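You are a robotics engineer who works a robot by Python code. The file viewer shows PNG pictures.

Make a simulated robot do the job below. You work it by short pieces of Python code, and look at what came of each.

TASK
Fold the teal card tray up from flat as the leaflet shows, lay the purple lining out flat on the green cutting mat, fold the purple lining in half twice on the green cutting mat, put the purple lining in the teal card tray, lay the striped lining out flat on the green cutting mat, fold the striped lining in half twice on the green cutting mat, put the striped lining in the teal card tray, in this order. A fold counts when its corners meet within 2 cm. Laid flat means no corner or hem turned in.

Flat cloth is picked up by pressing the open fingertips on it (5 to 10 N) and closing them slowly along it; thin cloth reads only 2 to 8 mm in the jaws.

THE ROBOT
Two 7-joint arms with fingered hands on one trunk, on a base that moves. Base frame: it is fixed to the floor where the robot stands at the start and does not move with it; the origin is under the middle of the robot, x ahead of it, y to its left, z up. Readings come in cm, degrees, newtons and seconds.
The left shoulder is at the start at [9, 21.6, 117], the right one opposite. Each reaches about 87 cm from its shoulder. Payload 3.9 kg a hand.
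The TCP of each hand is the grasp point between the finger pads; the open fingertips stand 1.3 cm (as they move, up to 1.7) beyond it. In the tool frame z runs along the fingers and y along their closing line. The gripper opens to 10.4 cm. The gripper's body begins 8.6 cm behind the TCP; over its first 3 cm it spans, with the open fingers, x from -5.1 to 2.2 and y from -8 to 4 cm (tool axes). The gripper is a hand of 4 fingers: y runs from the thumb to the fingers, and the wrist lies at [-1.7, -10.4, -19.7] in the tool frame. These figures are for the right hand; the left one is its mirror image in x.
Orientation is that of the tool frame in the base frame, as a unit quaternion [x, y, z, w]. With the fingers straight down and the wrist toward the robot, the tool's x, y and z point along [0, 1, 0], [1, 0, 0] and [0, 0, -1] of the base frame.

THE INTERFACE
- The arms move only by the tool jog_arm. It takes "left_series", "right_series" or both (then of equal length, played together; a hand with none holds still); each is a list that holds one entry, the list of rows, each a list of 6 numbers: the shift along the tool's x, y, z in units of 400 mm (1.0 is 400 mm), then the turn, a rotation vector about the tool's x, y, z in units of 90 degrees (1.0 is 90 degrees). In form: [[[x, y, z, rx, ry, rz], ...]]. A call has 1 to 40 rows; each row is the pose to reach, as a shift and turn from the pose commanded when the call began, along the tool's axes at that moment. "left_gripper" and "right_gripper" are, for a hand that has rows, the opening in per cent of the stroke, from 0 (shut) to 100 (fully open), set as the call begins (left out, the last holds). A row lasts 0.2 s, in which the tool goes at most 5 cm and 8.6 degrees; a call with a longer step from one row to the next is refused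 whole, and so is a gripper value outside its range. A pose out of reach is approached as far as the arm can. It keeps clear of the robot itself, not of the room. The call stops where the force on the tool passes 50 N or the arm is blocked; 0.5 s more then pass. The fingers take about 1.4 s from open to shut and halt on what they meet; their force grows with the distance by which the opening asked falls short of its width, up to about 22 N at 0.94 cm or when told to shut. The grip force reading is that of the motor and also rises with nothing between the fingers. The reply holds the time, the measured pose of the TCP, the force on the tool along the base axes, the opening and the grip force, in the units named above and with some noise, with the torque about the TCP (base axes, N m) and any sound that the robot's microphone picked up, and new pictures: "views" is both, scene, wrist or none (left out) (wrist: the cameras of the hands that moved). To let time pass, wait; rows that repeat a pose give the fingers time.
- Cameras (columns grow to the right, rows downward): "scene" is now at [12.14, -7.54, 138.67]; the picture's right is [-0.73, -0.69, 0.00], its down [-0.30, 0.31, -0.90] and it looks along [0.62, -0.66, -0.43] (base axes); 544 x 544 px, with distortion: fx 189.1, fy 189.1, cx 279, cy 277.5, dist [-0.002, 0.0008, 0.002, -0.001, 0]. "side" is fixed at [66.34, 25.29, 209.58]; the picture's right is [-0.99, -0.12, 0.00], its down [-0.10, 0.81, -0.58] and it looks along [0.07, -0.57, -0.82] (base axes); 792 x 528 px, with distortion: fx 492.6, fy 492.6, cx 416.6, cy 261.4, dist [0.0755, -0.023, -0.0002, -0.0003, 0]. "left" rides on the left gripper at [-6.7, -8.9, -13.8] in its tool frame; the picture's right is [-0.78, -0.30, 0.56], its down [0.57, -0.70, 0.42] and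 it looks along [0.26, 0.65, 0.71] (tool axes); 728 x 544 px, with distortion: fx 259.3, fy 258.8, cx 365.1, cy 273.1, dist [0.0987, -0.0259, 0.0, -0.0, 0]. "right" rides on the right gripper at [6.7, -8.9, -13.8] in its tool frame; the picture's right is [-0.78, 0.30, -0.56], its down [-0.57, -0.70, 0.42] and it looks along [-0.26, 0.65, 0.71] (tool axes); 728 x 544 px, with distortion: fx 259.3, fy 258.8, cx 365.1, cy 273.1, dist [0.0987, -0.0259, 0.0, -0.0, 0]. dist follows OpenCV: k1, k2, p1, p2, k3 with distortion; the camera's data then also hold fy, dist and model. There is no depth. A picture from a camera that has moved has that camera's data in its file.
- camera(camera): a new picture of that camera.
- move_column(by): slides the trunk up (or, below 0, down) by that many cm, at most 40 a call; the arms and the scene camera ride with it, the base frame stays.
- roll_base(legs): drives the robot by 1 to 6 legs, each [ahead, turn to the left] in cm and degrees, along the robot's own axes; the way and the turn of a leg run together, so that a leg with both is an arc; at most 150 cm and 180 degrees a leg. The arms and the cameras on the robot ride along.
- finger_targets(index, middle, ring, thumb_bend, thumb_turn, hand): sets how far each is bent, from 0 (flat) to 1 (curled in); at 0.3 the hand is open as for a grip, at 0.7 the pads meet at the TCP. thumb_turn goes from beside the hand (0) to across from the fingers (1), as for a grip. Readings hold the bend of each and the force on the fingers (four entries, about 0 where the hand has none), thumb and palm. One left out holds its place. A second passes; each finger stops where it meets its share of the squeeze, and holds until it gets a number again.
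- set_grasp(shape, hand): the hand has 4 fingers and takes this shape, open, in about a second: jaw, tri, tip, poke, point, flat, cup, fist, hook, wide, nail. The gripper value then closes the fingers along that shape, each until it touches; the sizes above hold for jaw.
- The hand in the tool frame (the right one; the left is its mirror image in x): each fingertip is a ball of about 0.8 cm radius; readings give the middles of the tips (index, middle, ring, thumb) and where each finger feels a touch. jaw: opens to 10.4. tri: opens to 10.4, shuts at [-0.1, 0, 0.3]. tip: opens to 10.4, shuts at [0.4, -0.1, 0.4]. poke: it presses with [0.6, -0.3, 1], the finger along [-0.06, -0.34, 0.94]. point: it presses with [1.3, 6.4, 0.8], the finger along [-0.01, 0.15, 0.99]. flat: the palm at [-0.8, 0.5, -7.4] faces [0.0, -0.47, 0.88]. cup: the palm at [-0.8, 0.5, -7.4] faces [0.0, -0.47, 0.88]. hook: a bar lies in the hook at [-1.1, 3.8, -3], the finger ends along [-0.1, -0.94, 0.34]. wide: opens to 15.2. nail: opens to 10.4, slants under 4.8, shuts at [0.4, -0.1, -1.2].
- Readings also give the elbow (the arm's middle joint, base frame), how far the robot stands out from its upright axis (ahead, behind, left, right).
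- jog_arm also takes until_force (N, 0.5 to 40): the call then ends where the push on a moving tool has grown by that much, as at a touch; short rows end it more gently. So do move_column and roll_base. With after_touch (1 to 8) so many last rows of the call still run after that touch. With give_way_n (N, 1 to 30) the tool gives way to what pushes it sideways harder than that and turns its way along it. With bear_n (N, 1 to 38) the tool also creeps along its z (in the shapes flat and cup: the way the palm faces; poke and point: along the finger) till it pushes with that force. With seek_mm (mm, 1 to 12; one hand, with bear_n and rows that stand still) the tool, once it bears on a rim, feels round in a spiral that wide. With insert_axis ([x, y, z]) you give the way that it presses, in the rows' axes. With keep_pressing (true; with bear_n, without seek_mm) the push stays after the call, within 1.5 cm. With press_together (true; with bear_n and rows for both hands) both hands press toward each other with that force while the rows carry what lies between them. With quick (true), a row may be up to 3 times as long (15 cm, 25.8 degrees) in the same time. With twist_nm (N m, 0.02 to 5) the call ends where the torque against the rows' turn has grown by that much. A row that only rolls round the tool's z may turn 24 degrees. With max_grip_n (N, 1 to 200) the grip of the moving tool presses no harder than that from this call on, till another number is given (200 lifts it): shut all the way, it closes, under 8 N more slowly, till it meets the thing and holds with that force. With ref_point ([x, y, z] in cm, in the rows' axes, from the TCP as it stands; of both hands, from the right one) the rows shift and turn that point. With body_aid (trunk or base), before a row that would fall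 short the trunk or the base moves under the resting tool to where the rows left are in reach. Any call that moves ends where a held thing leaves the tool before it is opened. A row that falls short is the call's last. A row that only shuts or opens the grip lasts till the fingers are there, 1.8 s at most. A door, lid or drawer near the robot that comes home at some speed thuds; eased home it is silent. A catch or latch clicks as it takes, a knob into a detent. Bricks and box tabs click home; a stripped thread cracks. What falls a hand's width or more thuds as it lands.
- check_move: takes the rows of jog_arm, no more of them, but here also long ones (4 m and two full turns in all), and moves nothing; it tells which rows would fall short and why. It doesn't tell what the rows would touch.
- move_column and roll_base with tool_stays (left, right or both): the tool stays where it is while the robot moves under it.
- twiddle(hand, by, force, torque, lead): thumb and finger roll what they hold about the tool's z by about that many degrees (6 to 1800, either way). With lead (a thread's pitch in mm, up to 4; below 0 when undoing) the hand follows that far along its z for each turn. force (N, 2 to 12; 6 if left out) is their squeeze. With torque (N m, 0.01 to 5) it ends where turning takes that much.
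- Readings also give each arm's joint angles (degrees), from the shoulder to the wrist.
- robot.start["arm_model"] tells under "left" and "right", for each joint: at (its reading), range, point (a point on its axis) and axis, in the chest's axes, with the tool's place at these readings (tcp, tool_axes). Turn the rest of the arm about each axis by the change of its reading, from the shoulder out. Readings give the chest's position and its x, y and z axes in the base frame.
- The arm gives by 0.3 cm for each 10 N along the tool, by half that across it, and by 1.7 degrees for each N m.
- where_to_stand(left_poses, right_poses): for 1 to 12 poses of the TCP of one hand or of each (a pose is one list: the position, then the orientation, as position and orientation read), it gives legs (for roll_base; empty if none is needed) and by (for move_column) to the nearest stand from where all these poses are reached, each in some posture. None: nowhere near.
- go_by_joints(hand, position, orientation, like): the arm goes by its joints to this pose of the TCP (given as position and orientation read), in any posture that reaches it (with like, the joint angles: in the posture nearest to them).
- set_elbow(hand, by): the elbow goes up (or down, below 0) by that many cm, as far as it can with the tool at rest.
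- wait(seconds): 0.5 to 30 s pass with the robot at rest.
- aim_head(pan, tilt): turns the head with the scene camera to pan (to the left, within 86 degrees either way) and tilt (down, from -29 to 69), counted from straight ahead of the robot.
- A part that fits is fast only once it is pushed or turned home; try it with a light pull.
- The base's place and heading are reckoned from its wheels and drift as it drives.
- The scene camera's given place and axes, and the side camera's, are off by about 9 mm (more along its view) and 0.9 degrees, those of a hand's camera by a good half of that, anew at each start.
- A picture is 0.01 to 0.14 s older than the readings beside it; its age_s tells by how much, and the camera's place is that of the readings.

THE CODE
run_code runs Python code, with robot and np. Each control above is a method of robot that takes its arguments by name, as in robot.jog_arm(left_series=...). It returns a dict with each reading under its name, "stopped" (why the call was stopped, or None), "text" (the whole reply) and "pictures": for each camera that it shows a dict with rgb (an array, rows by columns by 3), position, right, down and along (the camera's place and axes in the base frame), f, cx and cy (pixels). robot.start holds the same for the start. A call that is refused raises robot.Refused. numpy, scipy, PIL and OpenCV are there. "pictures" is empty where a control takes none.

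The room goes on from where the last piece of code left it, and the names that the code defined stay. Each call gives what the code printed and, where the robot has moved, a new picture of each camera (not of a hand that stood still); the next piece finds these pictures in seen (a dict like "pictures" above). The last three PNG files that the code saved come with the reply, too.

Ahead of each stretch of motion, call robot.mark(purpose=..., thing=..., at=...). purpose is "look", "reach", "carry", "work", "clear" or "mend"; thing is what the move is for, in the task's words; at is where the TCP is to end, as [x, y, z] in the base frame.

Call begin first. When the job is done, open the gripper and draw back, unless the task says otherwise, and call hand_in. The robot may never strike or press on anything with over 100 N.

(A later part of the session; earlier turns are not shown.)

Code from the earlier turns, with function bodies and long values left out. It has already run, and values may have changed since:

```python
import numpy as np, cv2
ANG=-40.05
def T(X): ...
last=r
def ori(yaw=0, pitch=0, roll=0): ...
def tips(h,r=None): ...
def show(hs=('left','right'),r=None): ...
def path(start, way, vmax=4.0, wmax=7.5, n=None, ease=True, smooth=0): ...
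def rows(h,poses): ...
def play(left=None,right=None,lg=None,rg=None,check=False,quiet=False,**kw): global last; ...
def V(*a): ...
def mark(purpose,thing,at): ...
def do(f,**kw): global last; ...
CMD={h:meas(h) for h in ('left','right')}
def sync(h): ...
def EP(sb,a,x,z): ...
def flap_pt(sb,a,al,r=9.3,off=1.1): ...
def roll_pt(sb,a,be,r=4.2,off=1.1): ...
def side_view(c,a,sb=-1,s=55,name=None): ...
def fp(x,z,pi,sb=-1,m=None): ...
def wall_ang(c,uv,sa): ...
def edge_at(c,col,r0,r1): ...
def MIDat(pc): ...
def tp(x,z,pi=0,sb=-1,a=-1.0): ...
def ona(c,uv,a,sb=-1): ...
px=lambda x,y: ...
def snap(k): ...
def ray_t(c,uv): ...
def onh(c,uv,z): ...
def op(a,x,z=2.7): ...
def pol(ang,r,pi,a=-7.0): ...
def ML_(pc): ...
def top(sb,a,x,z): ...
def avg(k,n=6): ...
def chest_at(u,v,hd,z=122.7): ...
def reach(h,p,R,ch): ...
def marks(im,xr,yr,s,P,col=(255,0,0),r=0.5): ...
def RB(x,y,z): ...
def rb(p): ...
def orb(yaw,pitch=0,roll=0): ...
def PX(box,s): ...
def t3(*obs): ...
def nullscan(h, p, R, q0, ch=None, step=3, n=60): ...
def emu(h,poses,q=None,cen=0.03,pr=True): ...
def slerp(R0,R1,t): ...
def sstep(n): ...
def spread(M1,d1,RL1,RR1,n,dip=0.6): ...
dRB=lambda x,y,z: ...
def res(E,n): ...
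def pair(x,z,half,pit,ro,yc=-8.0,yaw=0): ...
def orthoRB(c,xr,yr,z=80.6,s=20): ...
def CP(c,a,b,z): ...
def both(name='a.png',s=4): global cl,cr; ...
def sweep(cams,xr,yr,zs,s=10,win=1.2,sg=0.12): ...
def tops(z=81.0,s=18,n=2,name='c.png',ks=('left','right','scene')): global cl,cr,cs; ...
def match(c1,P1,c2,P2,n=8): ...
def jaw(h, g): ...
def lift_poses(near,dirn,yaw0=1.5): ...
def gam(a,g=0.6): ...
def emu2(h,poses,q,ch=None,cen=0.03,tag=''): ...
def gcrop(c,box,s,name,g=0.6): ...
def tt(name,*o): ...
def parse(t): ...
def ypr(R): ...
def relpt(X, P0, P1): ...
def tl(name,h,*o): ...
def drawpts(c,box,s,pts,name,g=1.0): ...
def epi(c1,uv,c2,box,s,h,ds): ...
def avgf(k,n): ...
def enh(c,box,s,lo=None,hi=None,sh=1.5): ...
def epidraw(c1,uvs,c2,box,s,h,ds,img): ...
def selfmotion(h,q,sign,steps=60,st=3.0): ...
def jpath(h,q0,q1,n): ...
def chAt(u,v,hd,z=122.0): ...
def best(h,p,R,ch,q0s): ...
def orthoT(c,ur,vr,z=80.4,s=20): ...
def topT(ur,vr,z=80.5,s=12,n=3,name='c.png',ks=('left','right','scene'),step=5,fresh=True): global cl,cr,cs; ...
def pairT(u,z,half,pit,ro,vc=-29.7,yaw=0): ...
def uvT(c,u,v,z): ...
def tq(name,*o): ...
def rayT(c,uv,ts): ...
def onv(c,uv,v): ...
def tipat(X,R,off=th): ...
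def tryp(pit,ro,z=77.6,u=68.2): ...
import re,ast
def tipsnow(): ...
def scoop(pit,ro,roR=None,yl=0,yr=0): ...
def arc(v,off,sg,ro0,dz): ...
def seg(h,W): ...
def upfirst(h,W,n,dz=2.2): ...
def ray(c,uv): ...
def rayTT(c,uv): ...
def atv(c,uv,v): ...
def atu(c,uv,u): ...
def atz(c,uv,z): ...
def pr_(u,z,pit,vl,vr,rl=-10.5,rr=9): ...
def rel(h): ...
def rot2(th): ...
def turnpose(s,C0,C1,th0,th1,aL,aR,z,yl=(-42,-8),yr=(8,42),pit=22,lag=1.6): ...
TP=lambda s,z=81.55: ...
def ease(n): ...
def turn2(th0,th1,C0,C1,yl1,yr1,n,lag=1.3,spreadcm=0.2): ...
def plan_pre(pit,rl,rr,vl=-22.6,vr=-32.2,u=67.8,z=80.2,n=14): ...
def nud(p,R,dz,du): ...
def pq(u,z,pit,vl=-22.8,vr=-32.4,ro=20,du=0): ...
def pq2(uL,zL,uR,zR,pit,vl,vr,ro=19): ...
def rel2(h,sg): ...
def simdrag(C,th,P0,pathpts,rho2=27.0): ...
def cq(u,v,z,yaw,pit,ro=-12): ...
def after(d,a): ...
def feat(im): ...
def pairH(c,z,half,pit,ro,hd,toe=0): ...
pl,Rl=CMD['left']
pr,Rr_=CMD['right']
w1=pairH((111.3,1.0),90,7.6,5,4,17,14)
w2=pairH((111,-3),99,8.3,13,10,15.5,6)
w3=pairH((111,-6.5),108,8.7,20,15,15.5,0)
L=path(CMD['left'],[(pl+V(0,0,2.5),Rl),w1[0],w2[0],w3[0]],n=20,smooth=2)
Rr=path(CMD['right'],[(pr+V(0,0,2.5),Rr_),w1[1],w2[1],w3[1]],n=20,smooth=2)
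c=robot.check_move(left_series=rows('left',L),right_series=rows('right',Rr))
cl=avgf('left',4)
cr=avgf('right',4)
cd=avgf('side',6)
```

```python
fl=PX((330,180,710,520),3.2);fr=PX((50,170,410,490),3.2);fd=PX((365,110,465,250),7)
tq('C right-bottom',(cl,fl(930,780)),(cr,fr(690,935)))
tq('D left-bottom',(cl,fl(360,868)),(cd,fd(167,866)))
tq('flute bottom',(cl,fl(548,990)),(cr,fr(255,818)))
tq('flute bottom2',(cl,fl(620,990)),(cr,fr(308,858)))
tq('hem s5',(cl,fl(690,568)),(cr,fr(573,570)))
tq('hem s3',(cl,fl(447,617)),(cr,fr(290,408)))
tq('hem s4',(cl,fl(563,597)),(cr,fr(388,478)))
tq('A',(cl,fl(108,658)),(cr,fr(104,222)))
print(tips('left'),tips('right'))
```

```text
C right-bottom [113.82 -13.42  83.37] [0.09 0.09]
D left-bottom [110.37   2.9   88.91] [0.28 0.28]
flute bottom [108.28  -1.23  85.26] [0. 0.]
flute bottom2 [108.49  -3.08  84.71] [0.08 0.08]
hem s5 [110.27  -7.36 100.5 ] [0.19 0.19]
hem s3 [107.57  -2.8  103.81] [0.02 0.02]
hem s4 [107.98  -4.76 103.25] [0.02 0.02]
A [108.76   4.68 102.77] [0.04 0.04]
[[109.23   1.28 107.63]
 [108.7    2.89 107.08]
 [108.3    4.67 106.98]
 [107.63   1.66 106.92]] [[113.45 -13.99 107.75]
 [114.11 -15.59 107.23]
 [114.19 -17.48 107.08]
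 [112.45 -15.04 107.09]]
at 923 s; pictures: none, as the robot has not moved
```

```python
mark('carry','striped lining',V(101.5,-19.5,108))
r=do('roll_base',legs=[[-12,-16]])
x,y,hd=ast.literal_eval(re.search(r'robot x, y, heading: (\[.*?\])',r['text']).group(1))
BP=T(V(x,y,0));HD=hd-ANG;print(BP,HD)
sync('left');sync('right');show()
cl=avgf('left',3);cr=avgf('right',3);cs=avgf('scene',4);cd=avgf('side',4)
gcrop(cl,(330,180,710,520),2.6,'a.png',0.7)
gcrop(cr,(50,170,410,490),2.6,'b.png',0.7)
u0,v0=uvT(cd,102,-26,97);gcrop(cd,(int(u0)-60,int(v0)-60,int(u0)+60,int(v0)+70),7,'c.png',0.7)
```

```text
[ 27.13 -21.8    0.  ] -0.3500000000000014
t 924.9 stopped None ['stops so far: 3, the hardest at 71 N']
  left p [100.47 -19.26 107.41] ypr [  0.1  19.8 -14.7] F [ 0.1  0.2 -0.3] open 0.0 grip 7.7 ff [0.0, 0.1, 0.0, 0.1, 0.1, 0.0] elb [ 61.  14. 117.] q [ 64  45 -63  95  27 -54  79]
  right p [100.38 -36.51 107.58] ypr [ 0.2 19.7 15. ] F [-0.2  0.7  0.1] open 0.01 grip 8.1 ff [0.0, 0.0, 0.1, 0.0, 0.0, 0.0] elb [ 55. -52. 103.] q [ 38  21 -14  96  19 -67  32]
at 929 s; pictures: scene, right, left, side, a.png, b.png, c.png
```

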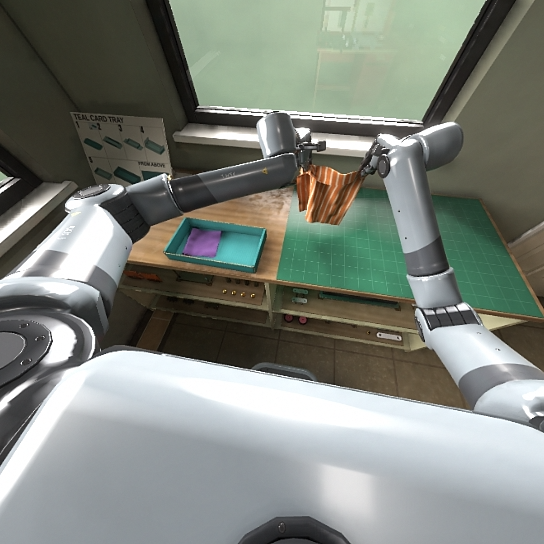

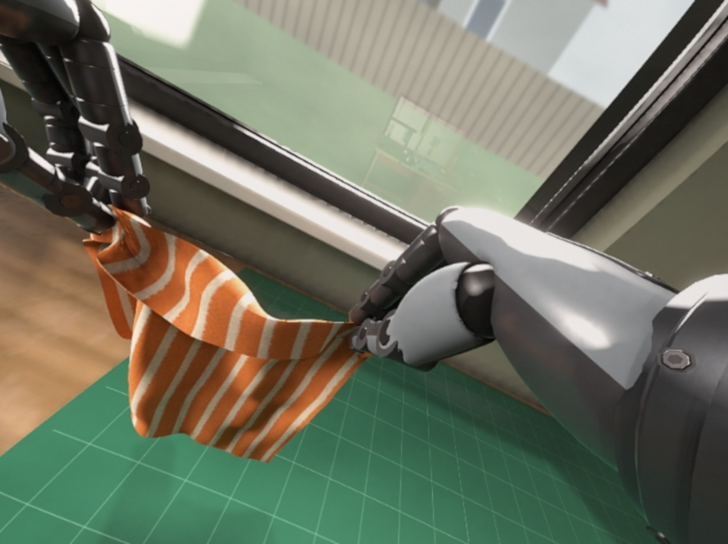

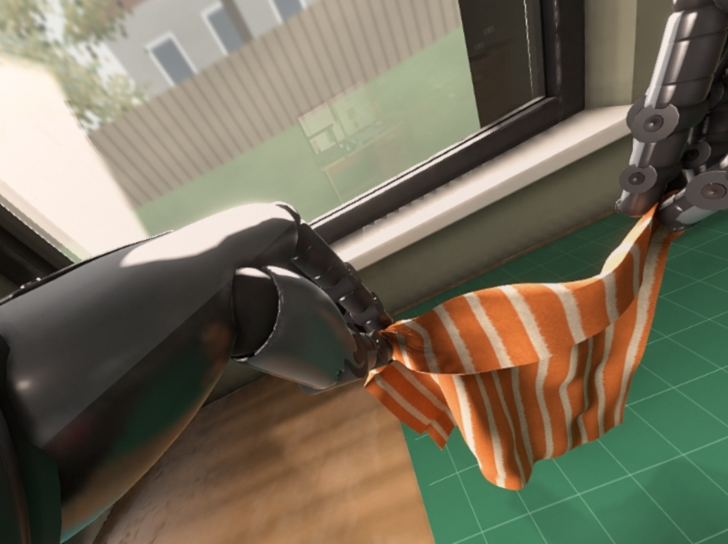

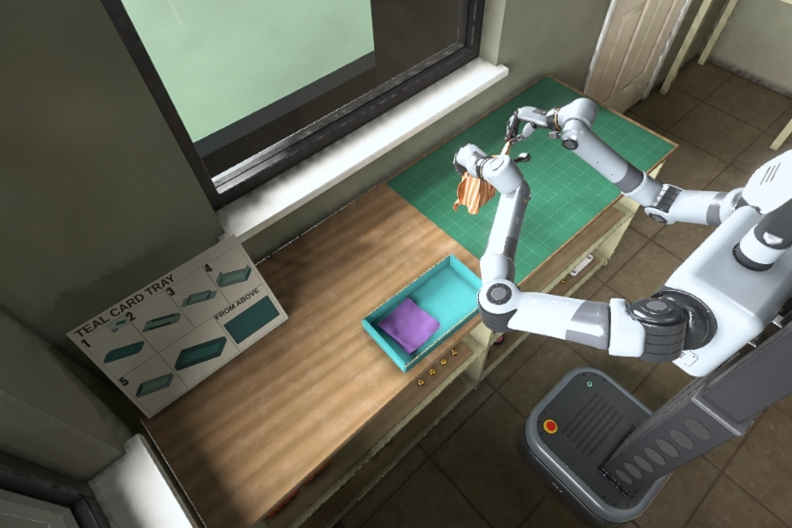

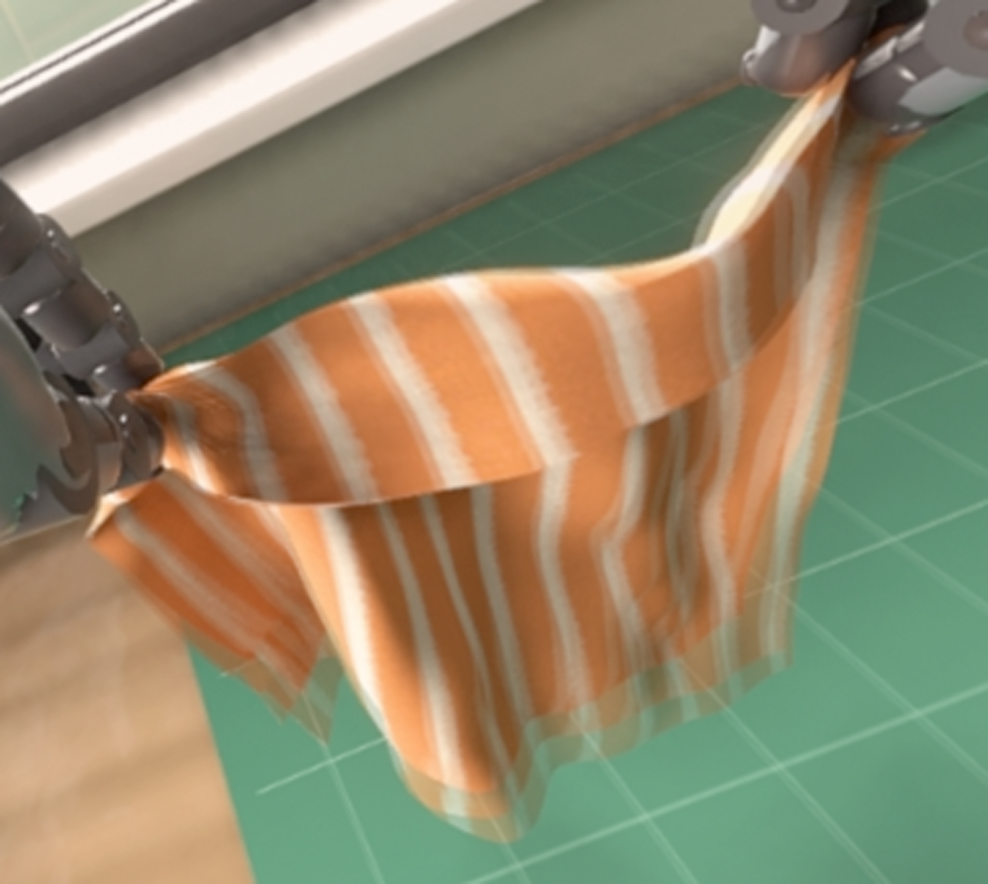

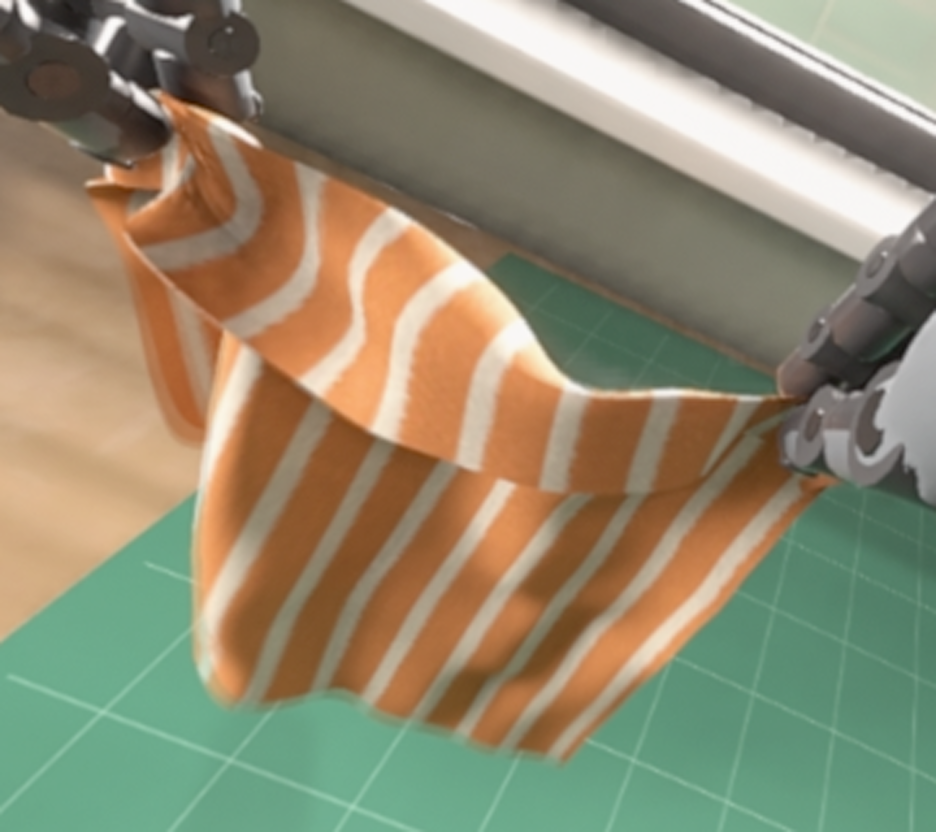

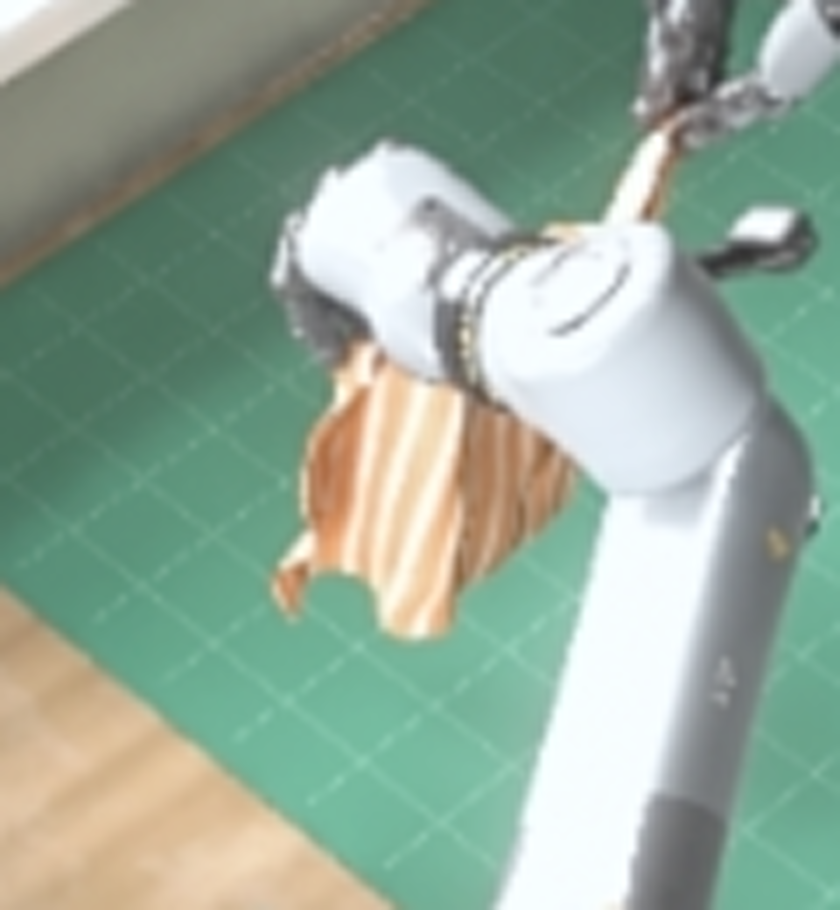

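```python
w=pairH((104.5,-30),107,9.7,20,15,0)
L=path(CMD['left'],[w[0]],n=8);Rr=path(CMD['right'],[w[1]],n=8)
mark('carry','striped lining',w[0][0])
play(left=L,right=Rr)
import time;time.sleep(1.0)
cl=avgf('left',2);cr=avgf('right',2);cs=avgf('scene',3);cd=avgf('side',4)
gcrop(cl,(330,180,728,520),2.6,'a.png',0.7)
gcrop(cr,(30,150,410,490),2.6,'b.png',0.7)
u0,v0=uvT(cd,104,-26,97);gcrop(cd,(int(u0)-60,int(v0)-60,int(u0)+60,int(v0)+70),7,'c.png',0.7)
```

```text
t 931.2 stopped None ["left joints allow a turn about the tool's z of: [40.0, -90.0]", "right joints allow a turn about the tool's z of: [110.0, -80.0]", 'stops so far: 3, the hardest at 71 N']
  left p [104.27 -20.4  107.23] ypr [ -0.   20.1 -14.7] F [ 0.3 -1.9 -1. ] open 0.0 grip 7.5 ff [0.0, 0.1, 0.0, 0.1, 0.1, 0.1] elb [ 63.  10. 117.] q [ 68  39 -63  83  30 -50  75]
  right p [104.21 -39.97 107.06] ypr [ 0.1 20.3 15.1] F [-0.2  1.3 -0.2] open 0.01 grip 8.2 ff [0.0, 0.0, 0.1, 0.0, 0.0, 0.0] elb [ 57. -52. 105.] q [ 42  23 -12  85  24 -61  27]
at 937 s; pictures: scene, right, left, side, a.png, b.png, c.png
```

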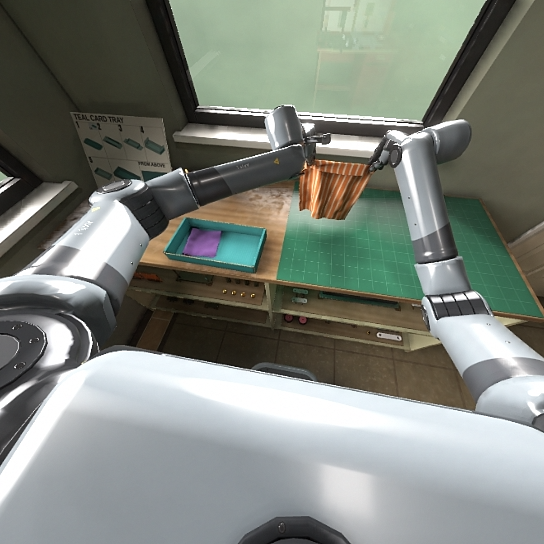

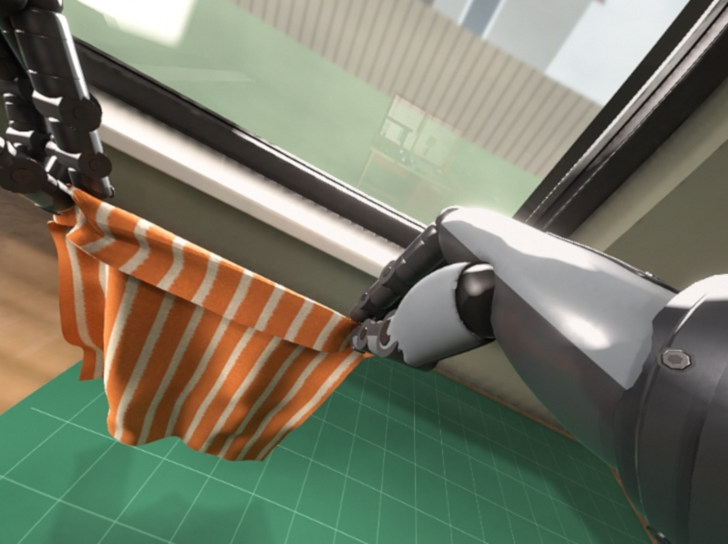

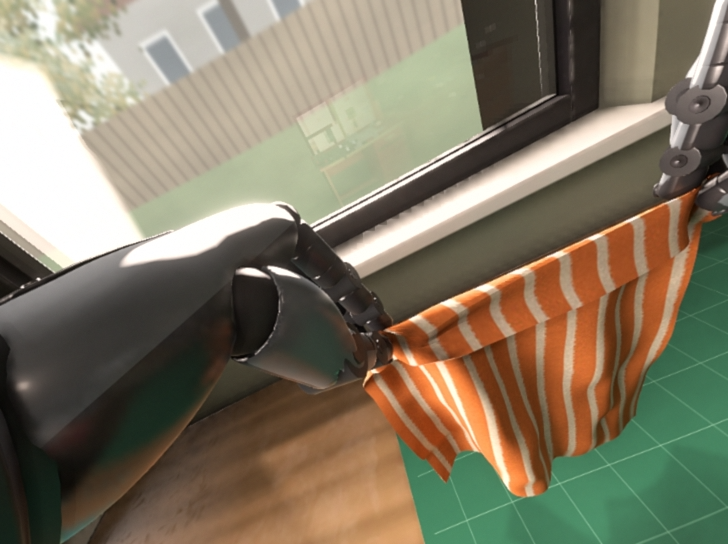

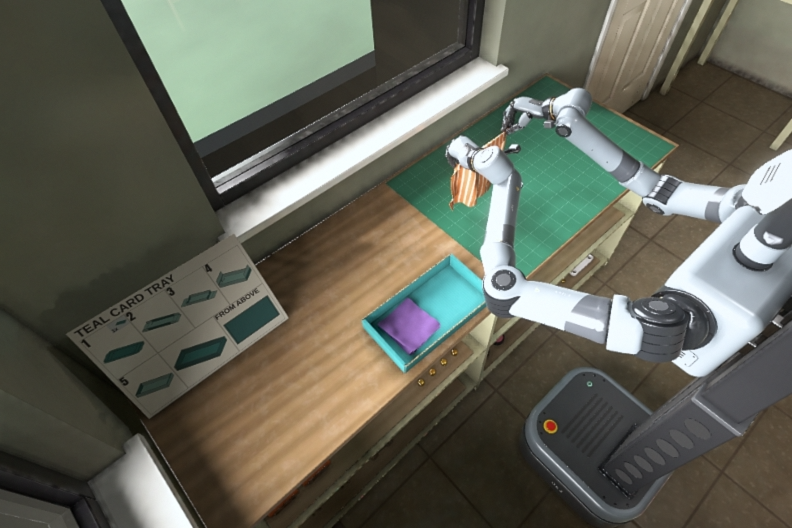

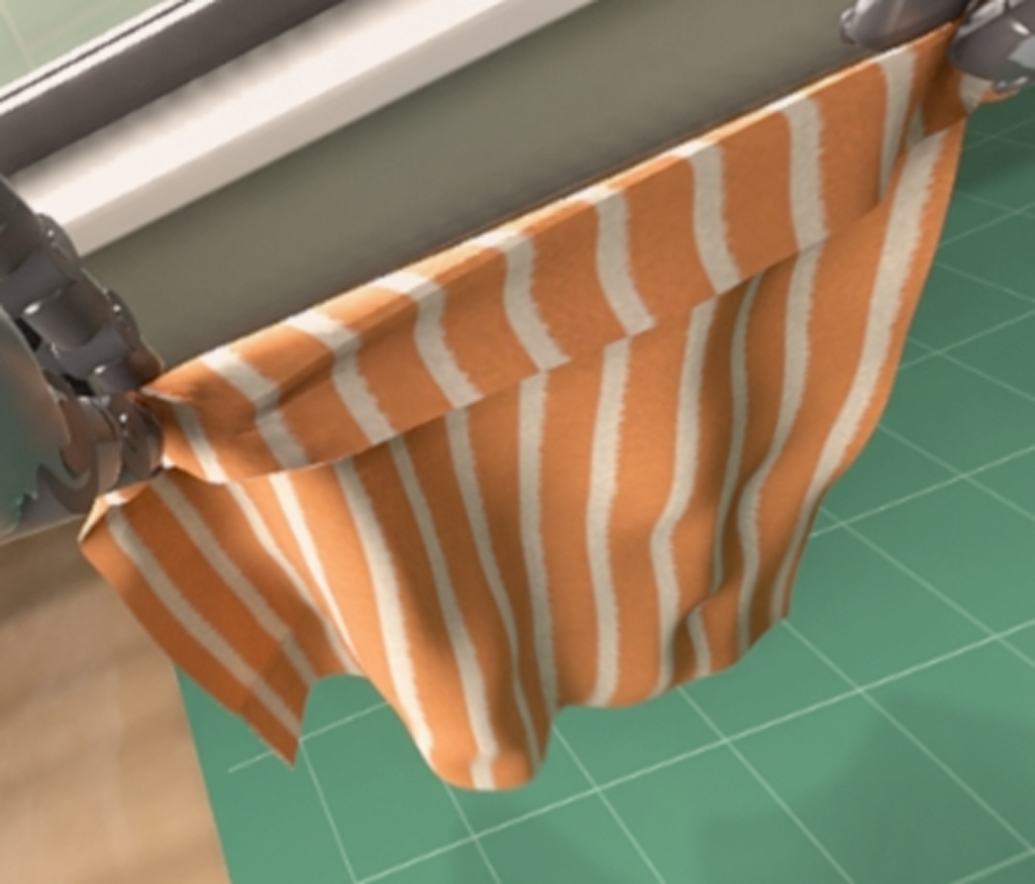

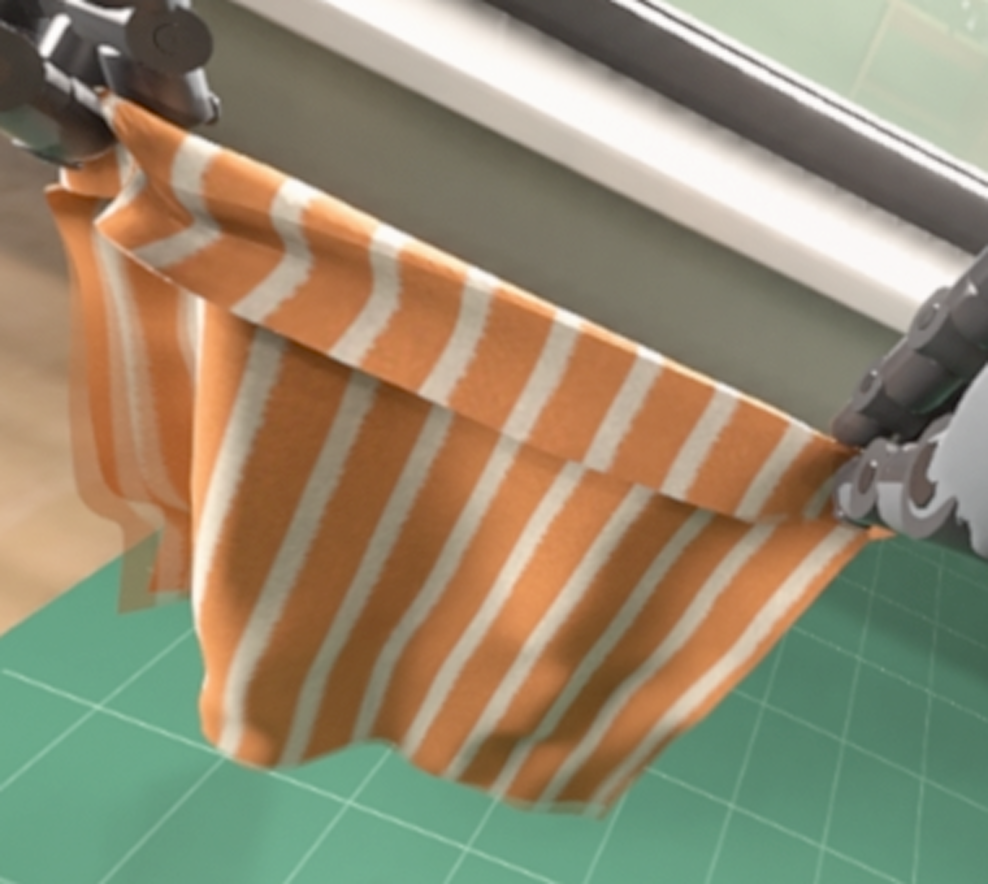

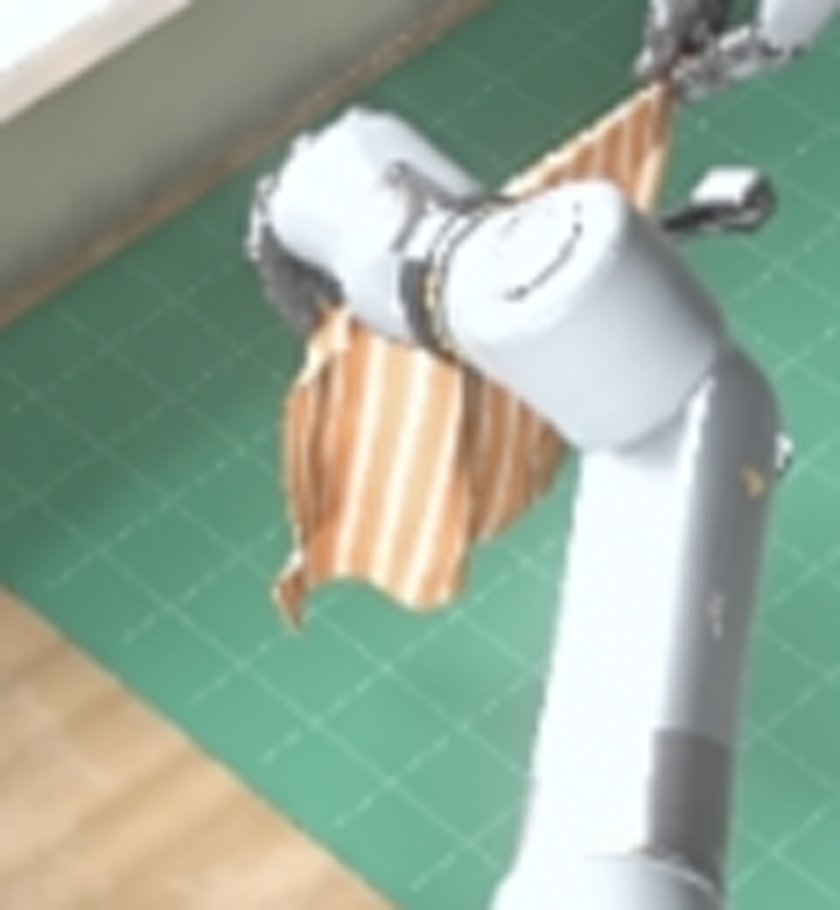

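```python
W=[(108,105.5,9.5,20,15),(108.5,102.5,9.45,20,15),(103,97.5,9.45,19,14),(94,91,9.45,15,12),(87,86.3,9.45,9,10),(83,84.6,9.45,5,8)]
wl=[pairH((u,-30.1),z,h,p,r,0) for u,z,h,p,r in W]
L=path(CMD['left'],[w[0] for w in wl],n=24,smooth=2);Rr=path(CMD['right'],[w[1] for w in wl],n=24,smooth=2)
emu2('left',L,last['left_joint angles']);emu2('right',Rr,last['right_joint angles'])
c=robot.check_move(left_series=rows('left',L),right_series=rows('right',Rr));print(c['text'][:120])
if c['text'].startswith('every row'):
    mark('carry','striped lining',wl[-1][0][0])
    play(left=L,right=Rr)
    cl=avgf('left',2);cr=avgf('right',2);cs=avgf('scene',3)
    gcrop(cl,(300,60,728,440),2.5,'a.png',0.7)
    gcrop(cr,(0,60,428,440),2.5,'b.png',0.7)
    topT((74,112),(-48,-12),80.5,12,name='c.png',fresh=False)
```

```text
left end [ 37.  38. -68. 106.   7. -67.  85.] maxstep 4 err 0.0 margin 38 elb [ 54.  14. 104.]
 right end [  3.  26. -24. 112.   9. -63.  37.] maxstep 4 err 0.0 margin 32 elb [ 39. -56.  96.]
every row is in reach
left fingertips at the last pose, as now bent (base frame): [[49.9, -70.0, 84.5], [51.0, -68.6, 84
t 946.8 stopped None ["left joints allow a turn about the tool's z of: [310.0, -80.0]", "right joints allow a turn about the tool's z of: [50.0, -220.0]", 'stops so far: 3, the hardest at 71 N']
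  left p [ 82.98 -20.66  84.68] ypr [ 0.1  5.  -7.9] F [ 0.7 -0.5  0. ] open 0.0 grip 8.3 ff [0.1, 0.0, 0.0, 0.0, 0.0, 0.0] elb [ 55.  15. 107.] q [ 43  42 -74 108  10 -65  90]
  right p [ 82.89 -39.83  84.65] ypr [0.3 4.9 8.1] F [0.2 0.6 0. ] open 0.01 grip 8.5 ff [0.1, 0.0, 0.1, 0.1, 0.0, 0.0] elb [ 38. -53.  95.] q [  2  20 -21 112   7 -65  31]
at 950 s; pictures: scene, right, left, side, a.png, b.png, c.png
```

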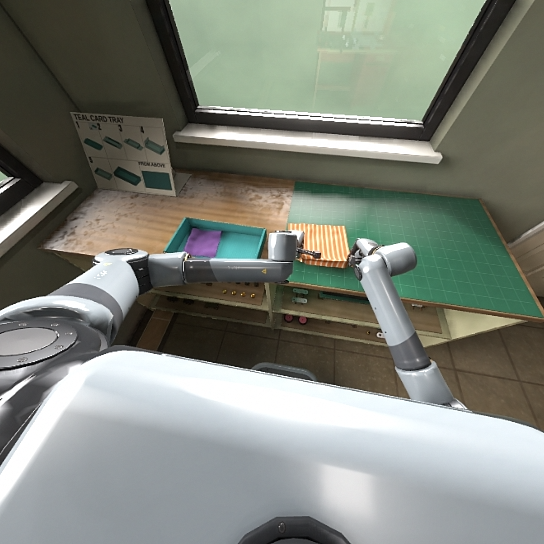

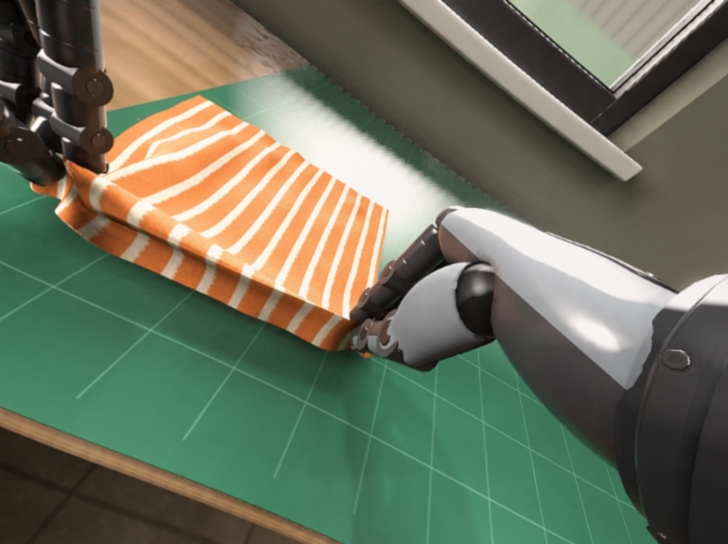

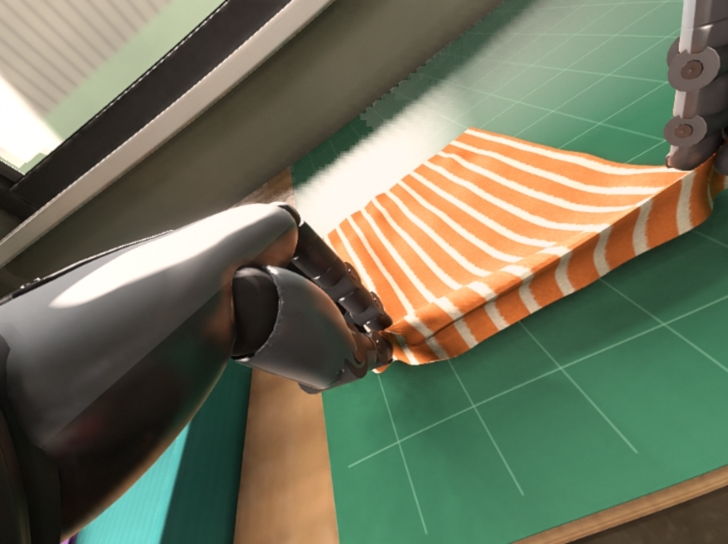

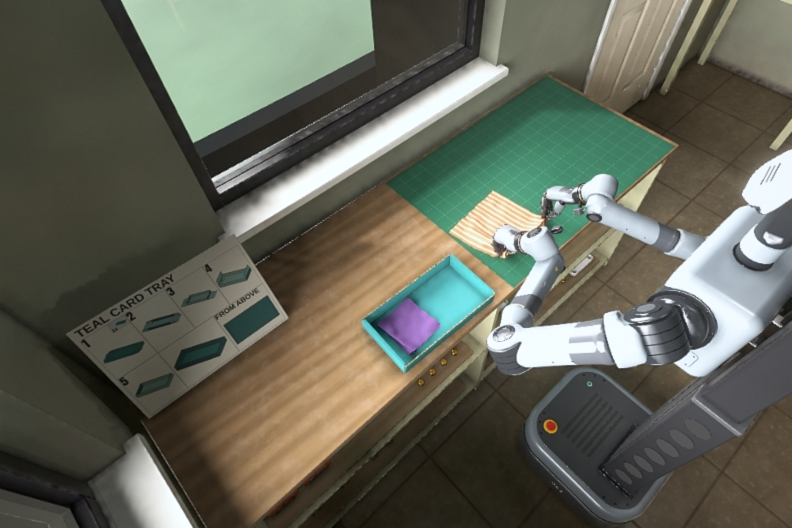

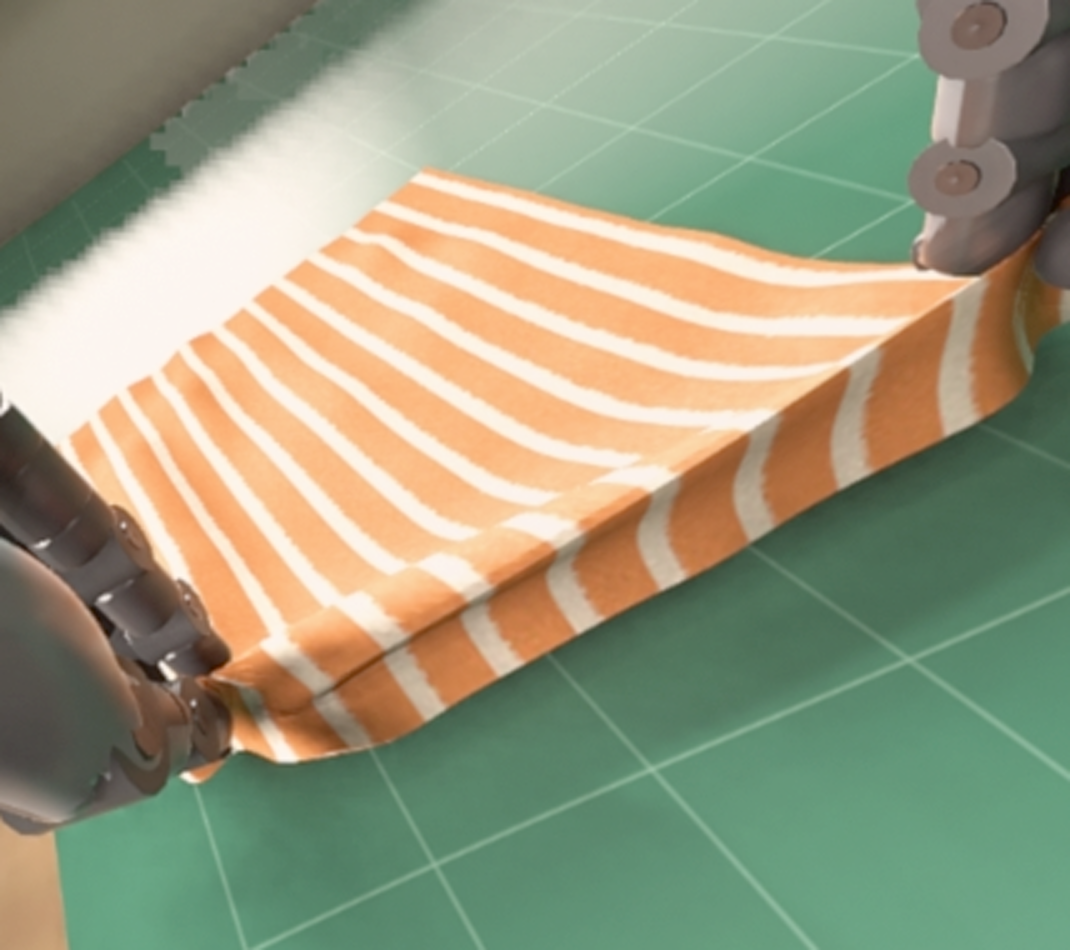

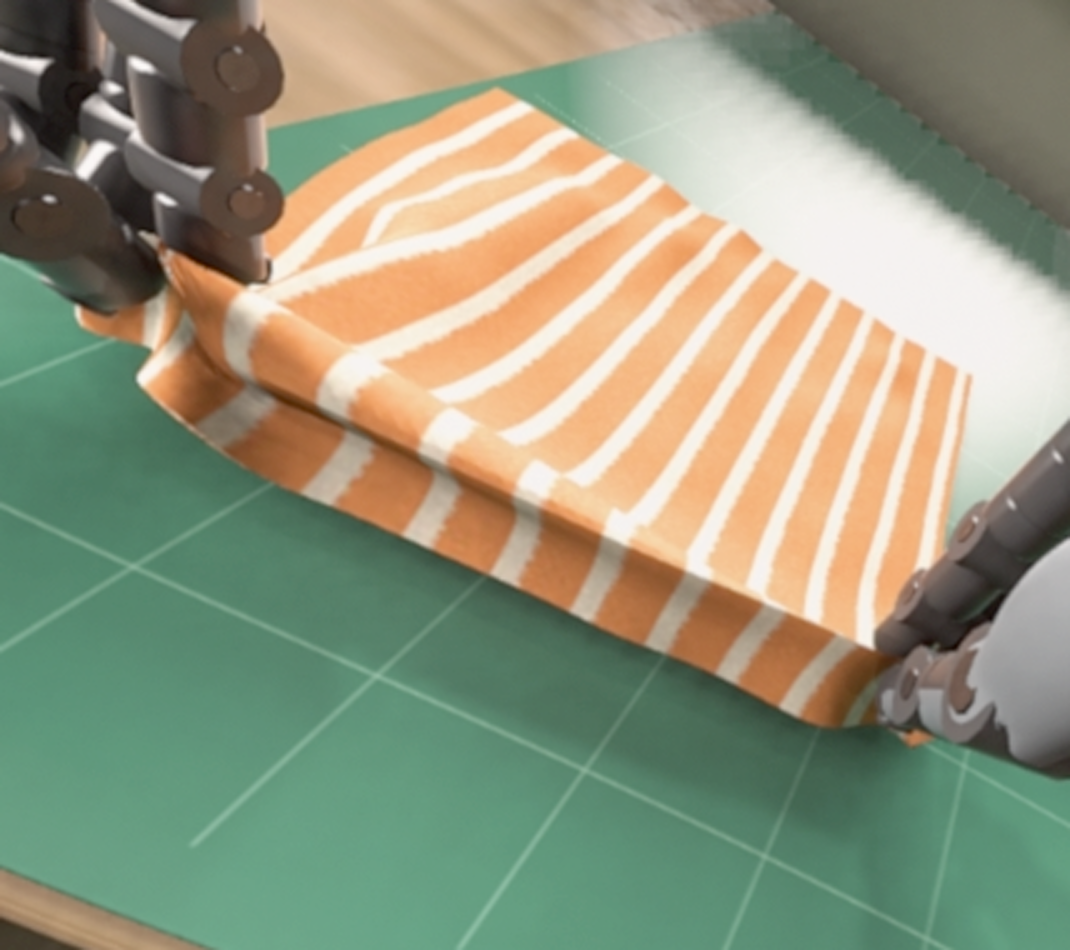

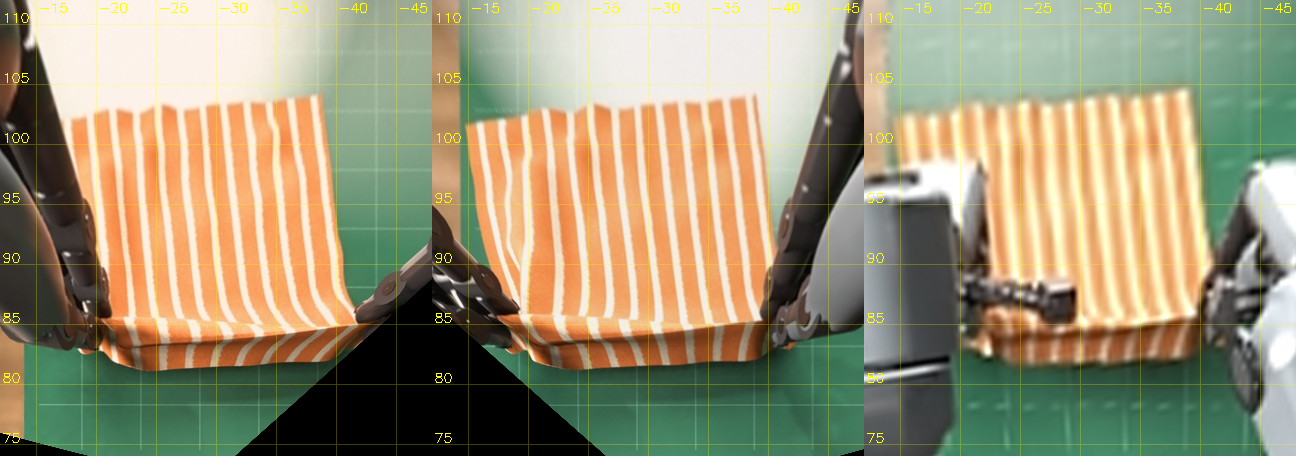

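```python
w=pairH((82.6,-30.1),82.0,9.6,7,6,0)
L=path(CMD['left'],[w[0]],n=5);Rr=path(CMD['right'],[w[1]],n=5)
mark('work','striped lining',w[0][0])
play(left=L,right=Rr)
play(left=[CMD['left']]*3,right=[CMD['right']]*3,bear_n=4)
print(tips('left'),tips('right'))
cl=avgf('left',2);cr=avgf('right',2)
gcrop(cl,(300,100,728,440),2.5,'a.png',0.7)
gcrop(cr,(0,100,428,440),2.5,'b.png',0.7)
```

```text
t 952.1 stopped None ["left joints allow a turn about the tool's z of: [300.0, -90.0]", "right joints allow a turn about the tool's z of: [40.0, -230.0]", 'stops so far: 3, the hardest at 71 N']
  left p [ 82.54 -20.56  82.18] ypr [ 0.3  7.  -5.9] F [ 0.4 -1.7  0.7] open 0.0 grip 7.8 ff [0.0, 0.0, 0.1, 0.0, 0.1, 0.1] elb [ 55.  14. 106.] q [ 40  39 -76 104   3 -65  92]
  right p [ 82.56 -39.97  82.05] ypr [0.3 7.3 6.2] F [-1.2  1.1 -0.1] open 0.01 grip 7.7 ff [0.1, 0.0, 0.1, 0.0, 0.0, 0.0] elb [ 36. -53.  95.] q [ -1  19 -23 109   1 -59  32]
t 953.0 stopped None ["left joints allow a turn about the tool's z of: [300.0, -70.0]", "right joints allow a turn about the tool's z of: [40.0, -230.0]", 'stops so far: 3, the hardest at 71 N']
  left p [ 82.54 -20.58  81.85] ypr [ 0.3  7.1 -5.9] F [-0.3 -1.   2.9] open 0.0 grip 7.8 ff [0.0, 0.0, 0.0, 0.0, 0.0, 0.1] elb [ 55.  14. 106.] q [ 40  39 -76 104   3 -65  92]
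  right p [ 82.39 -39.94  81.82] ypr [0.3 7.4 6.1] F [0.2 1.1 4.7] open 0.01 grip 7.9 ff [0.0, 0.0, 0.0, 0.0, 0.0, 0.0] elb [ 36. -53.  95.] q [ -1  19 -23 109   1 -58  32]
[[ 82.91 -21.29  81.58]
 [ 82.71 -19.53  81.41]
 [ 82.6  -17.63  81.44]
 [ 81.49 -20.51  81.23]] [[ 82.84 -39.18  81.54]
 [ 82.89 -40.96  81.26]
 [ 82.39 -42.78  81.48]
 [ 81.5  -39.98  81.26]]
at 953 s; pictures: scene, right, left, side, a.png, b.png
```

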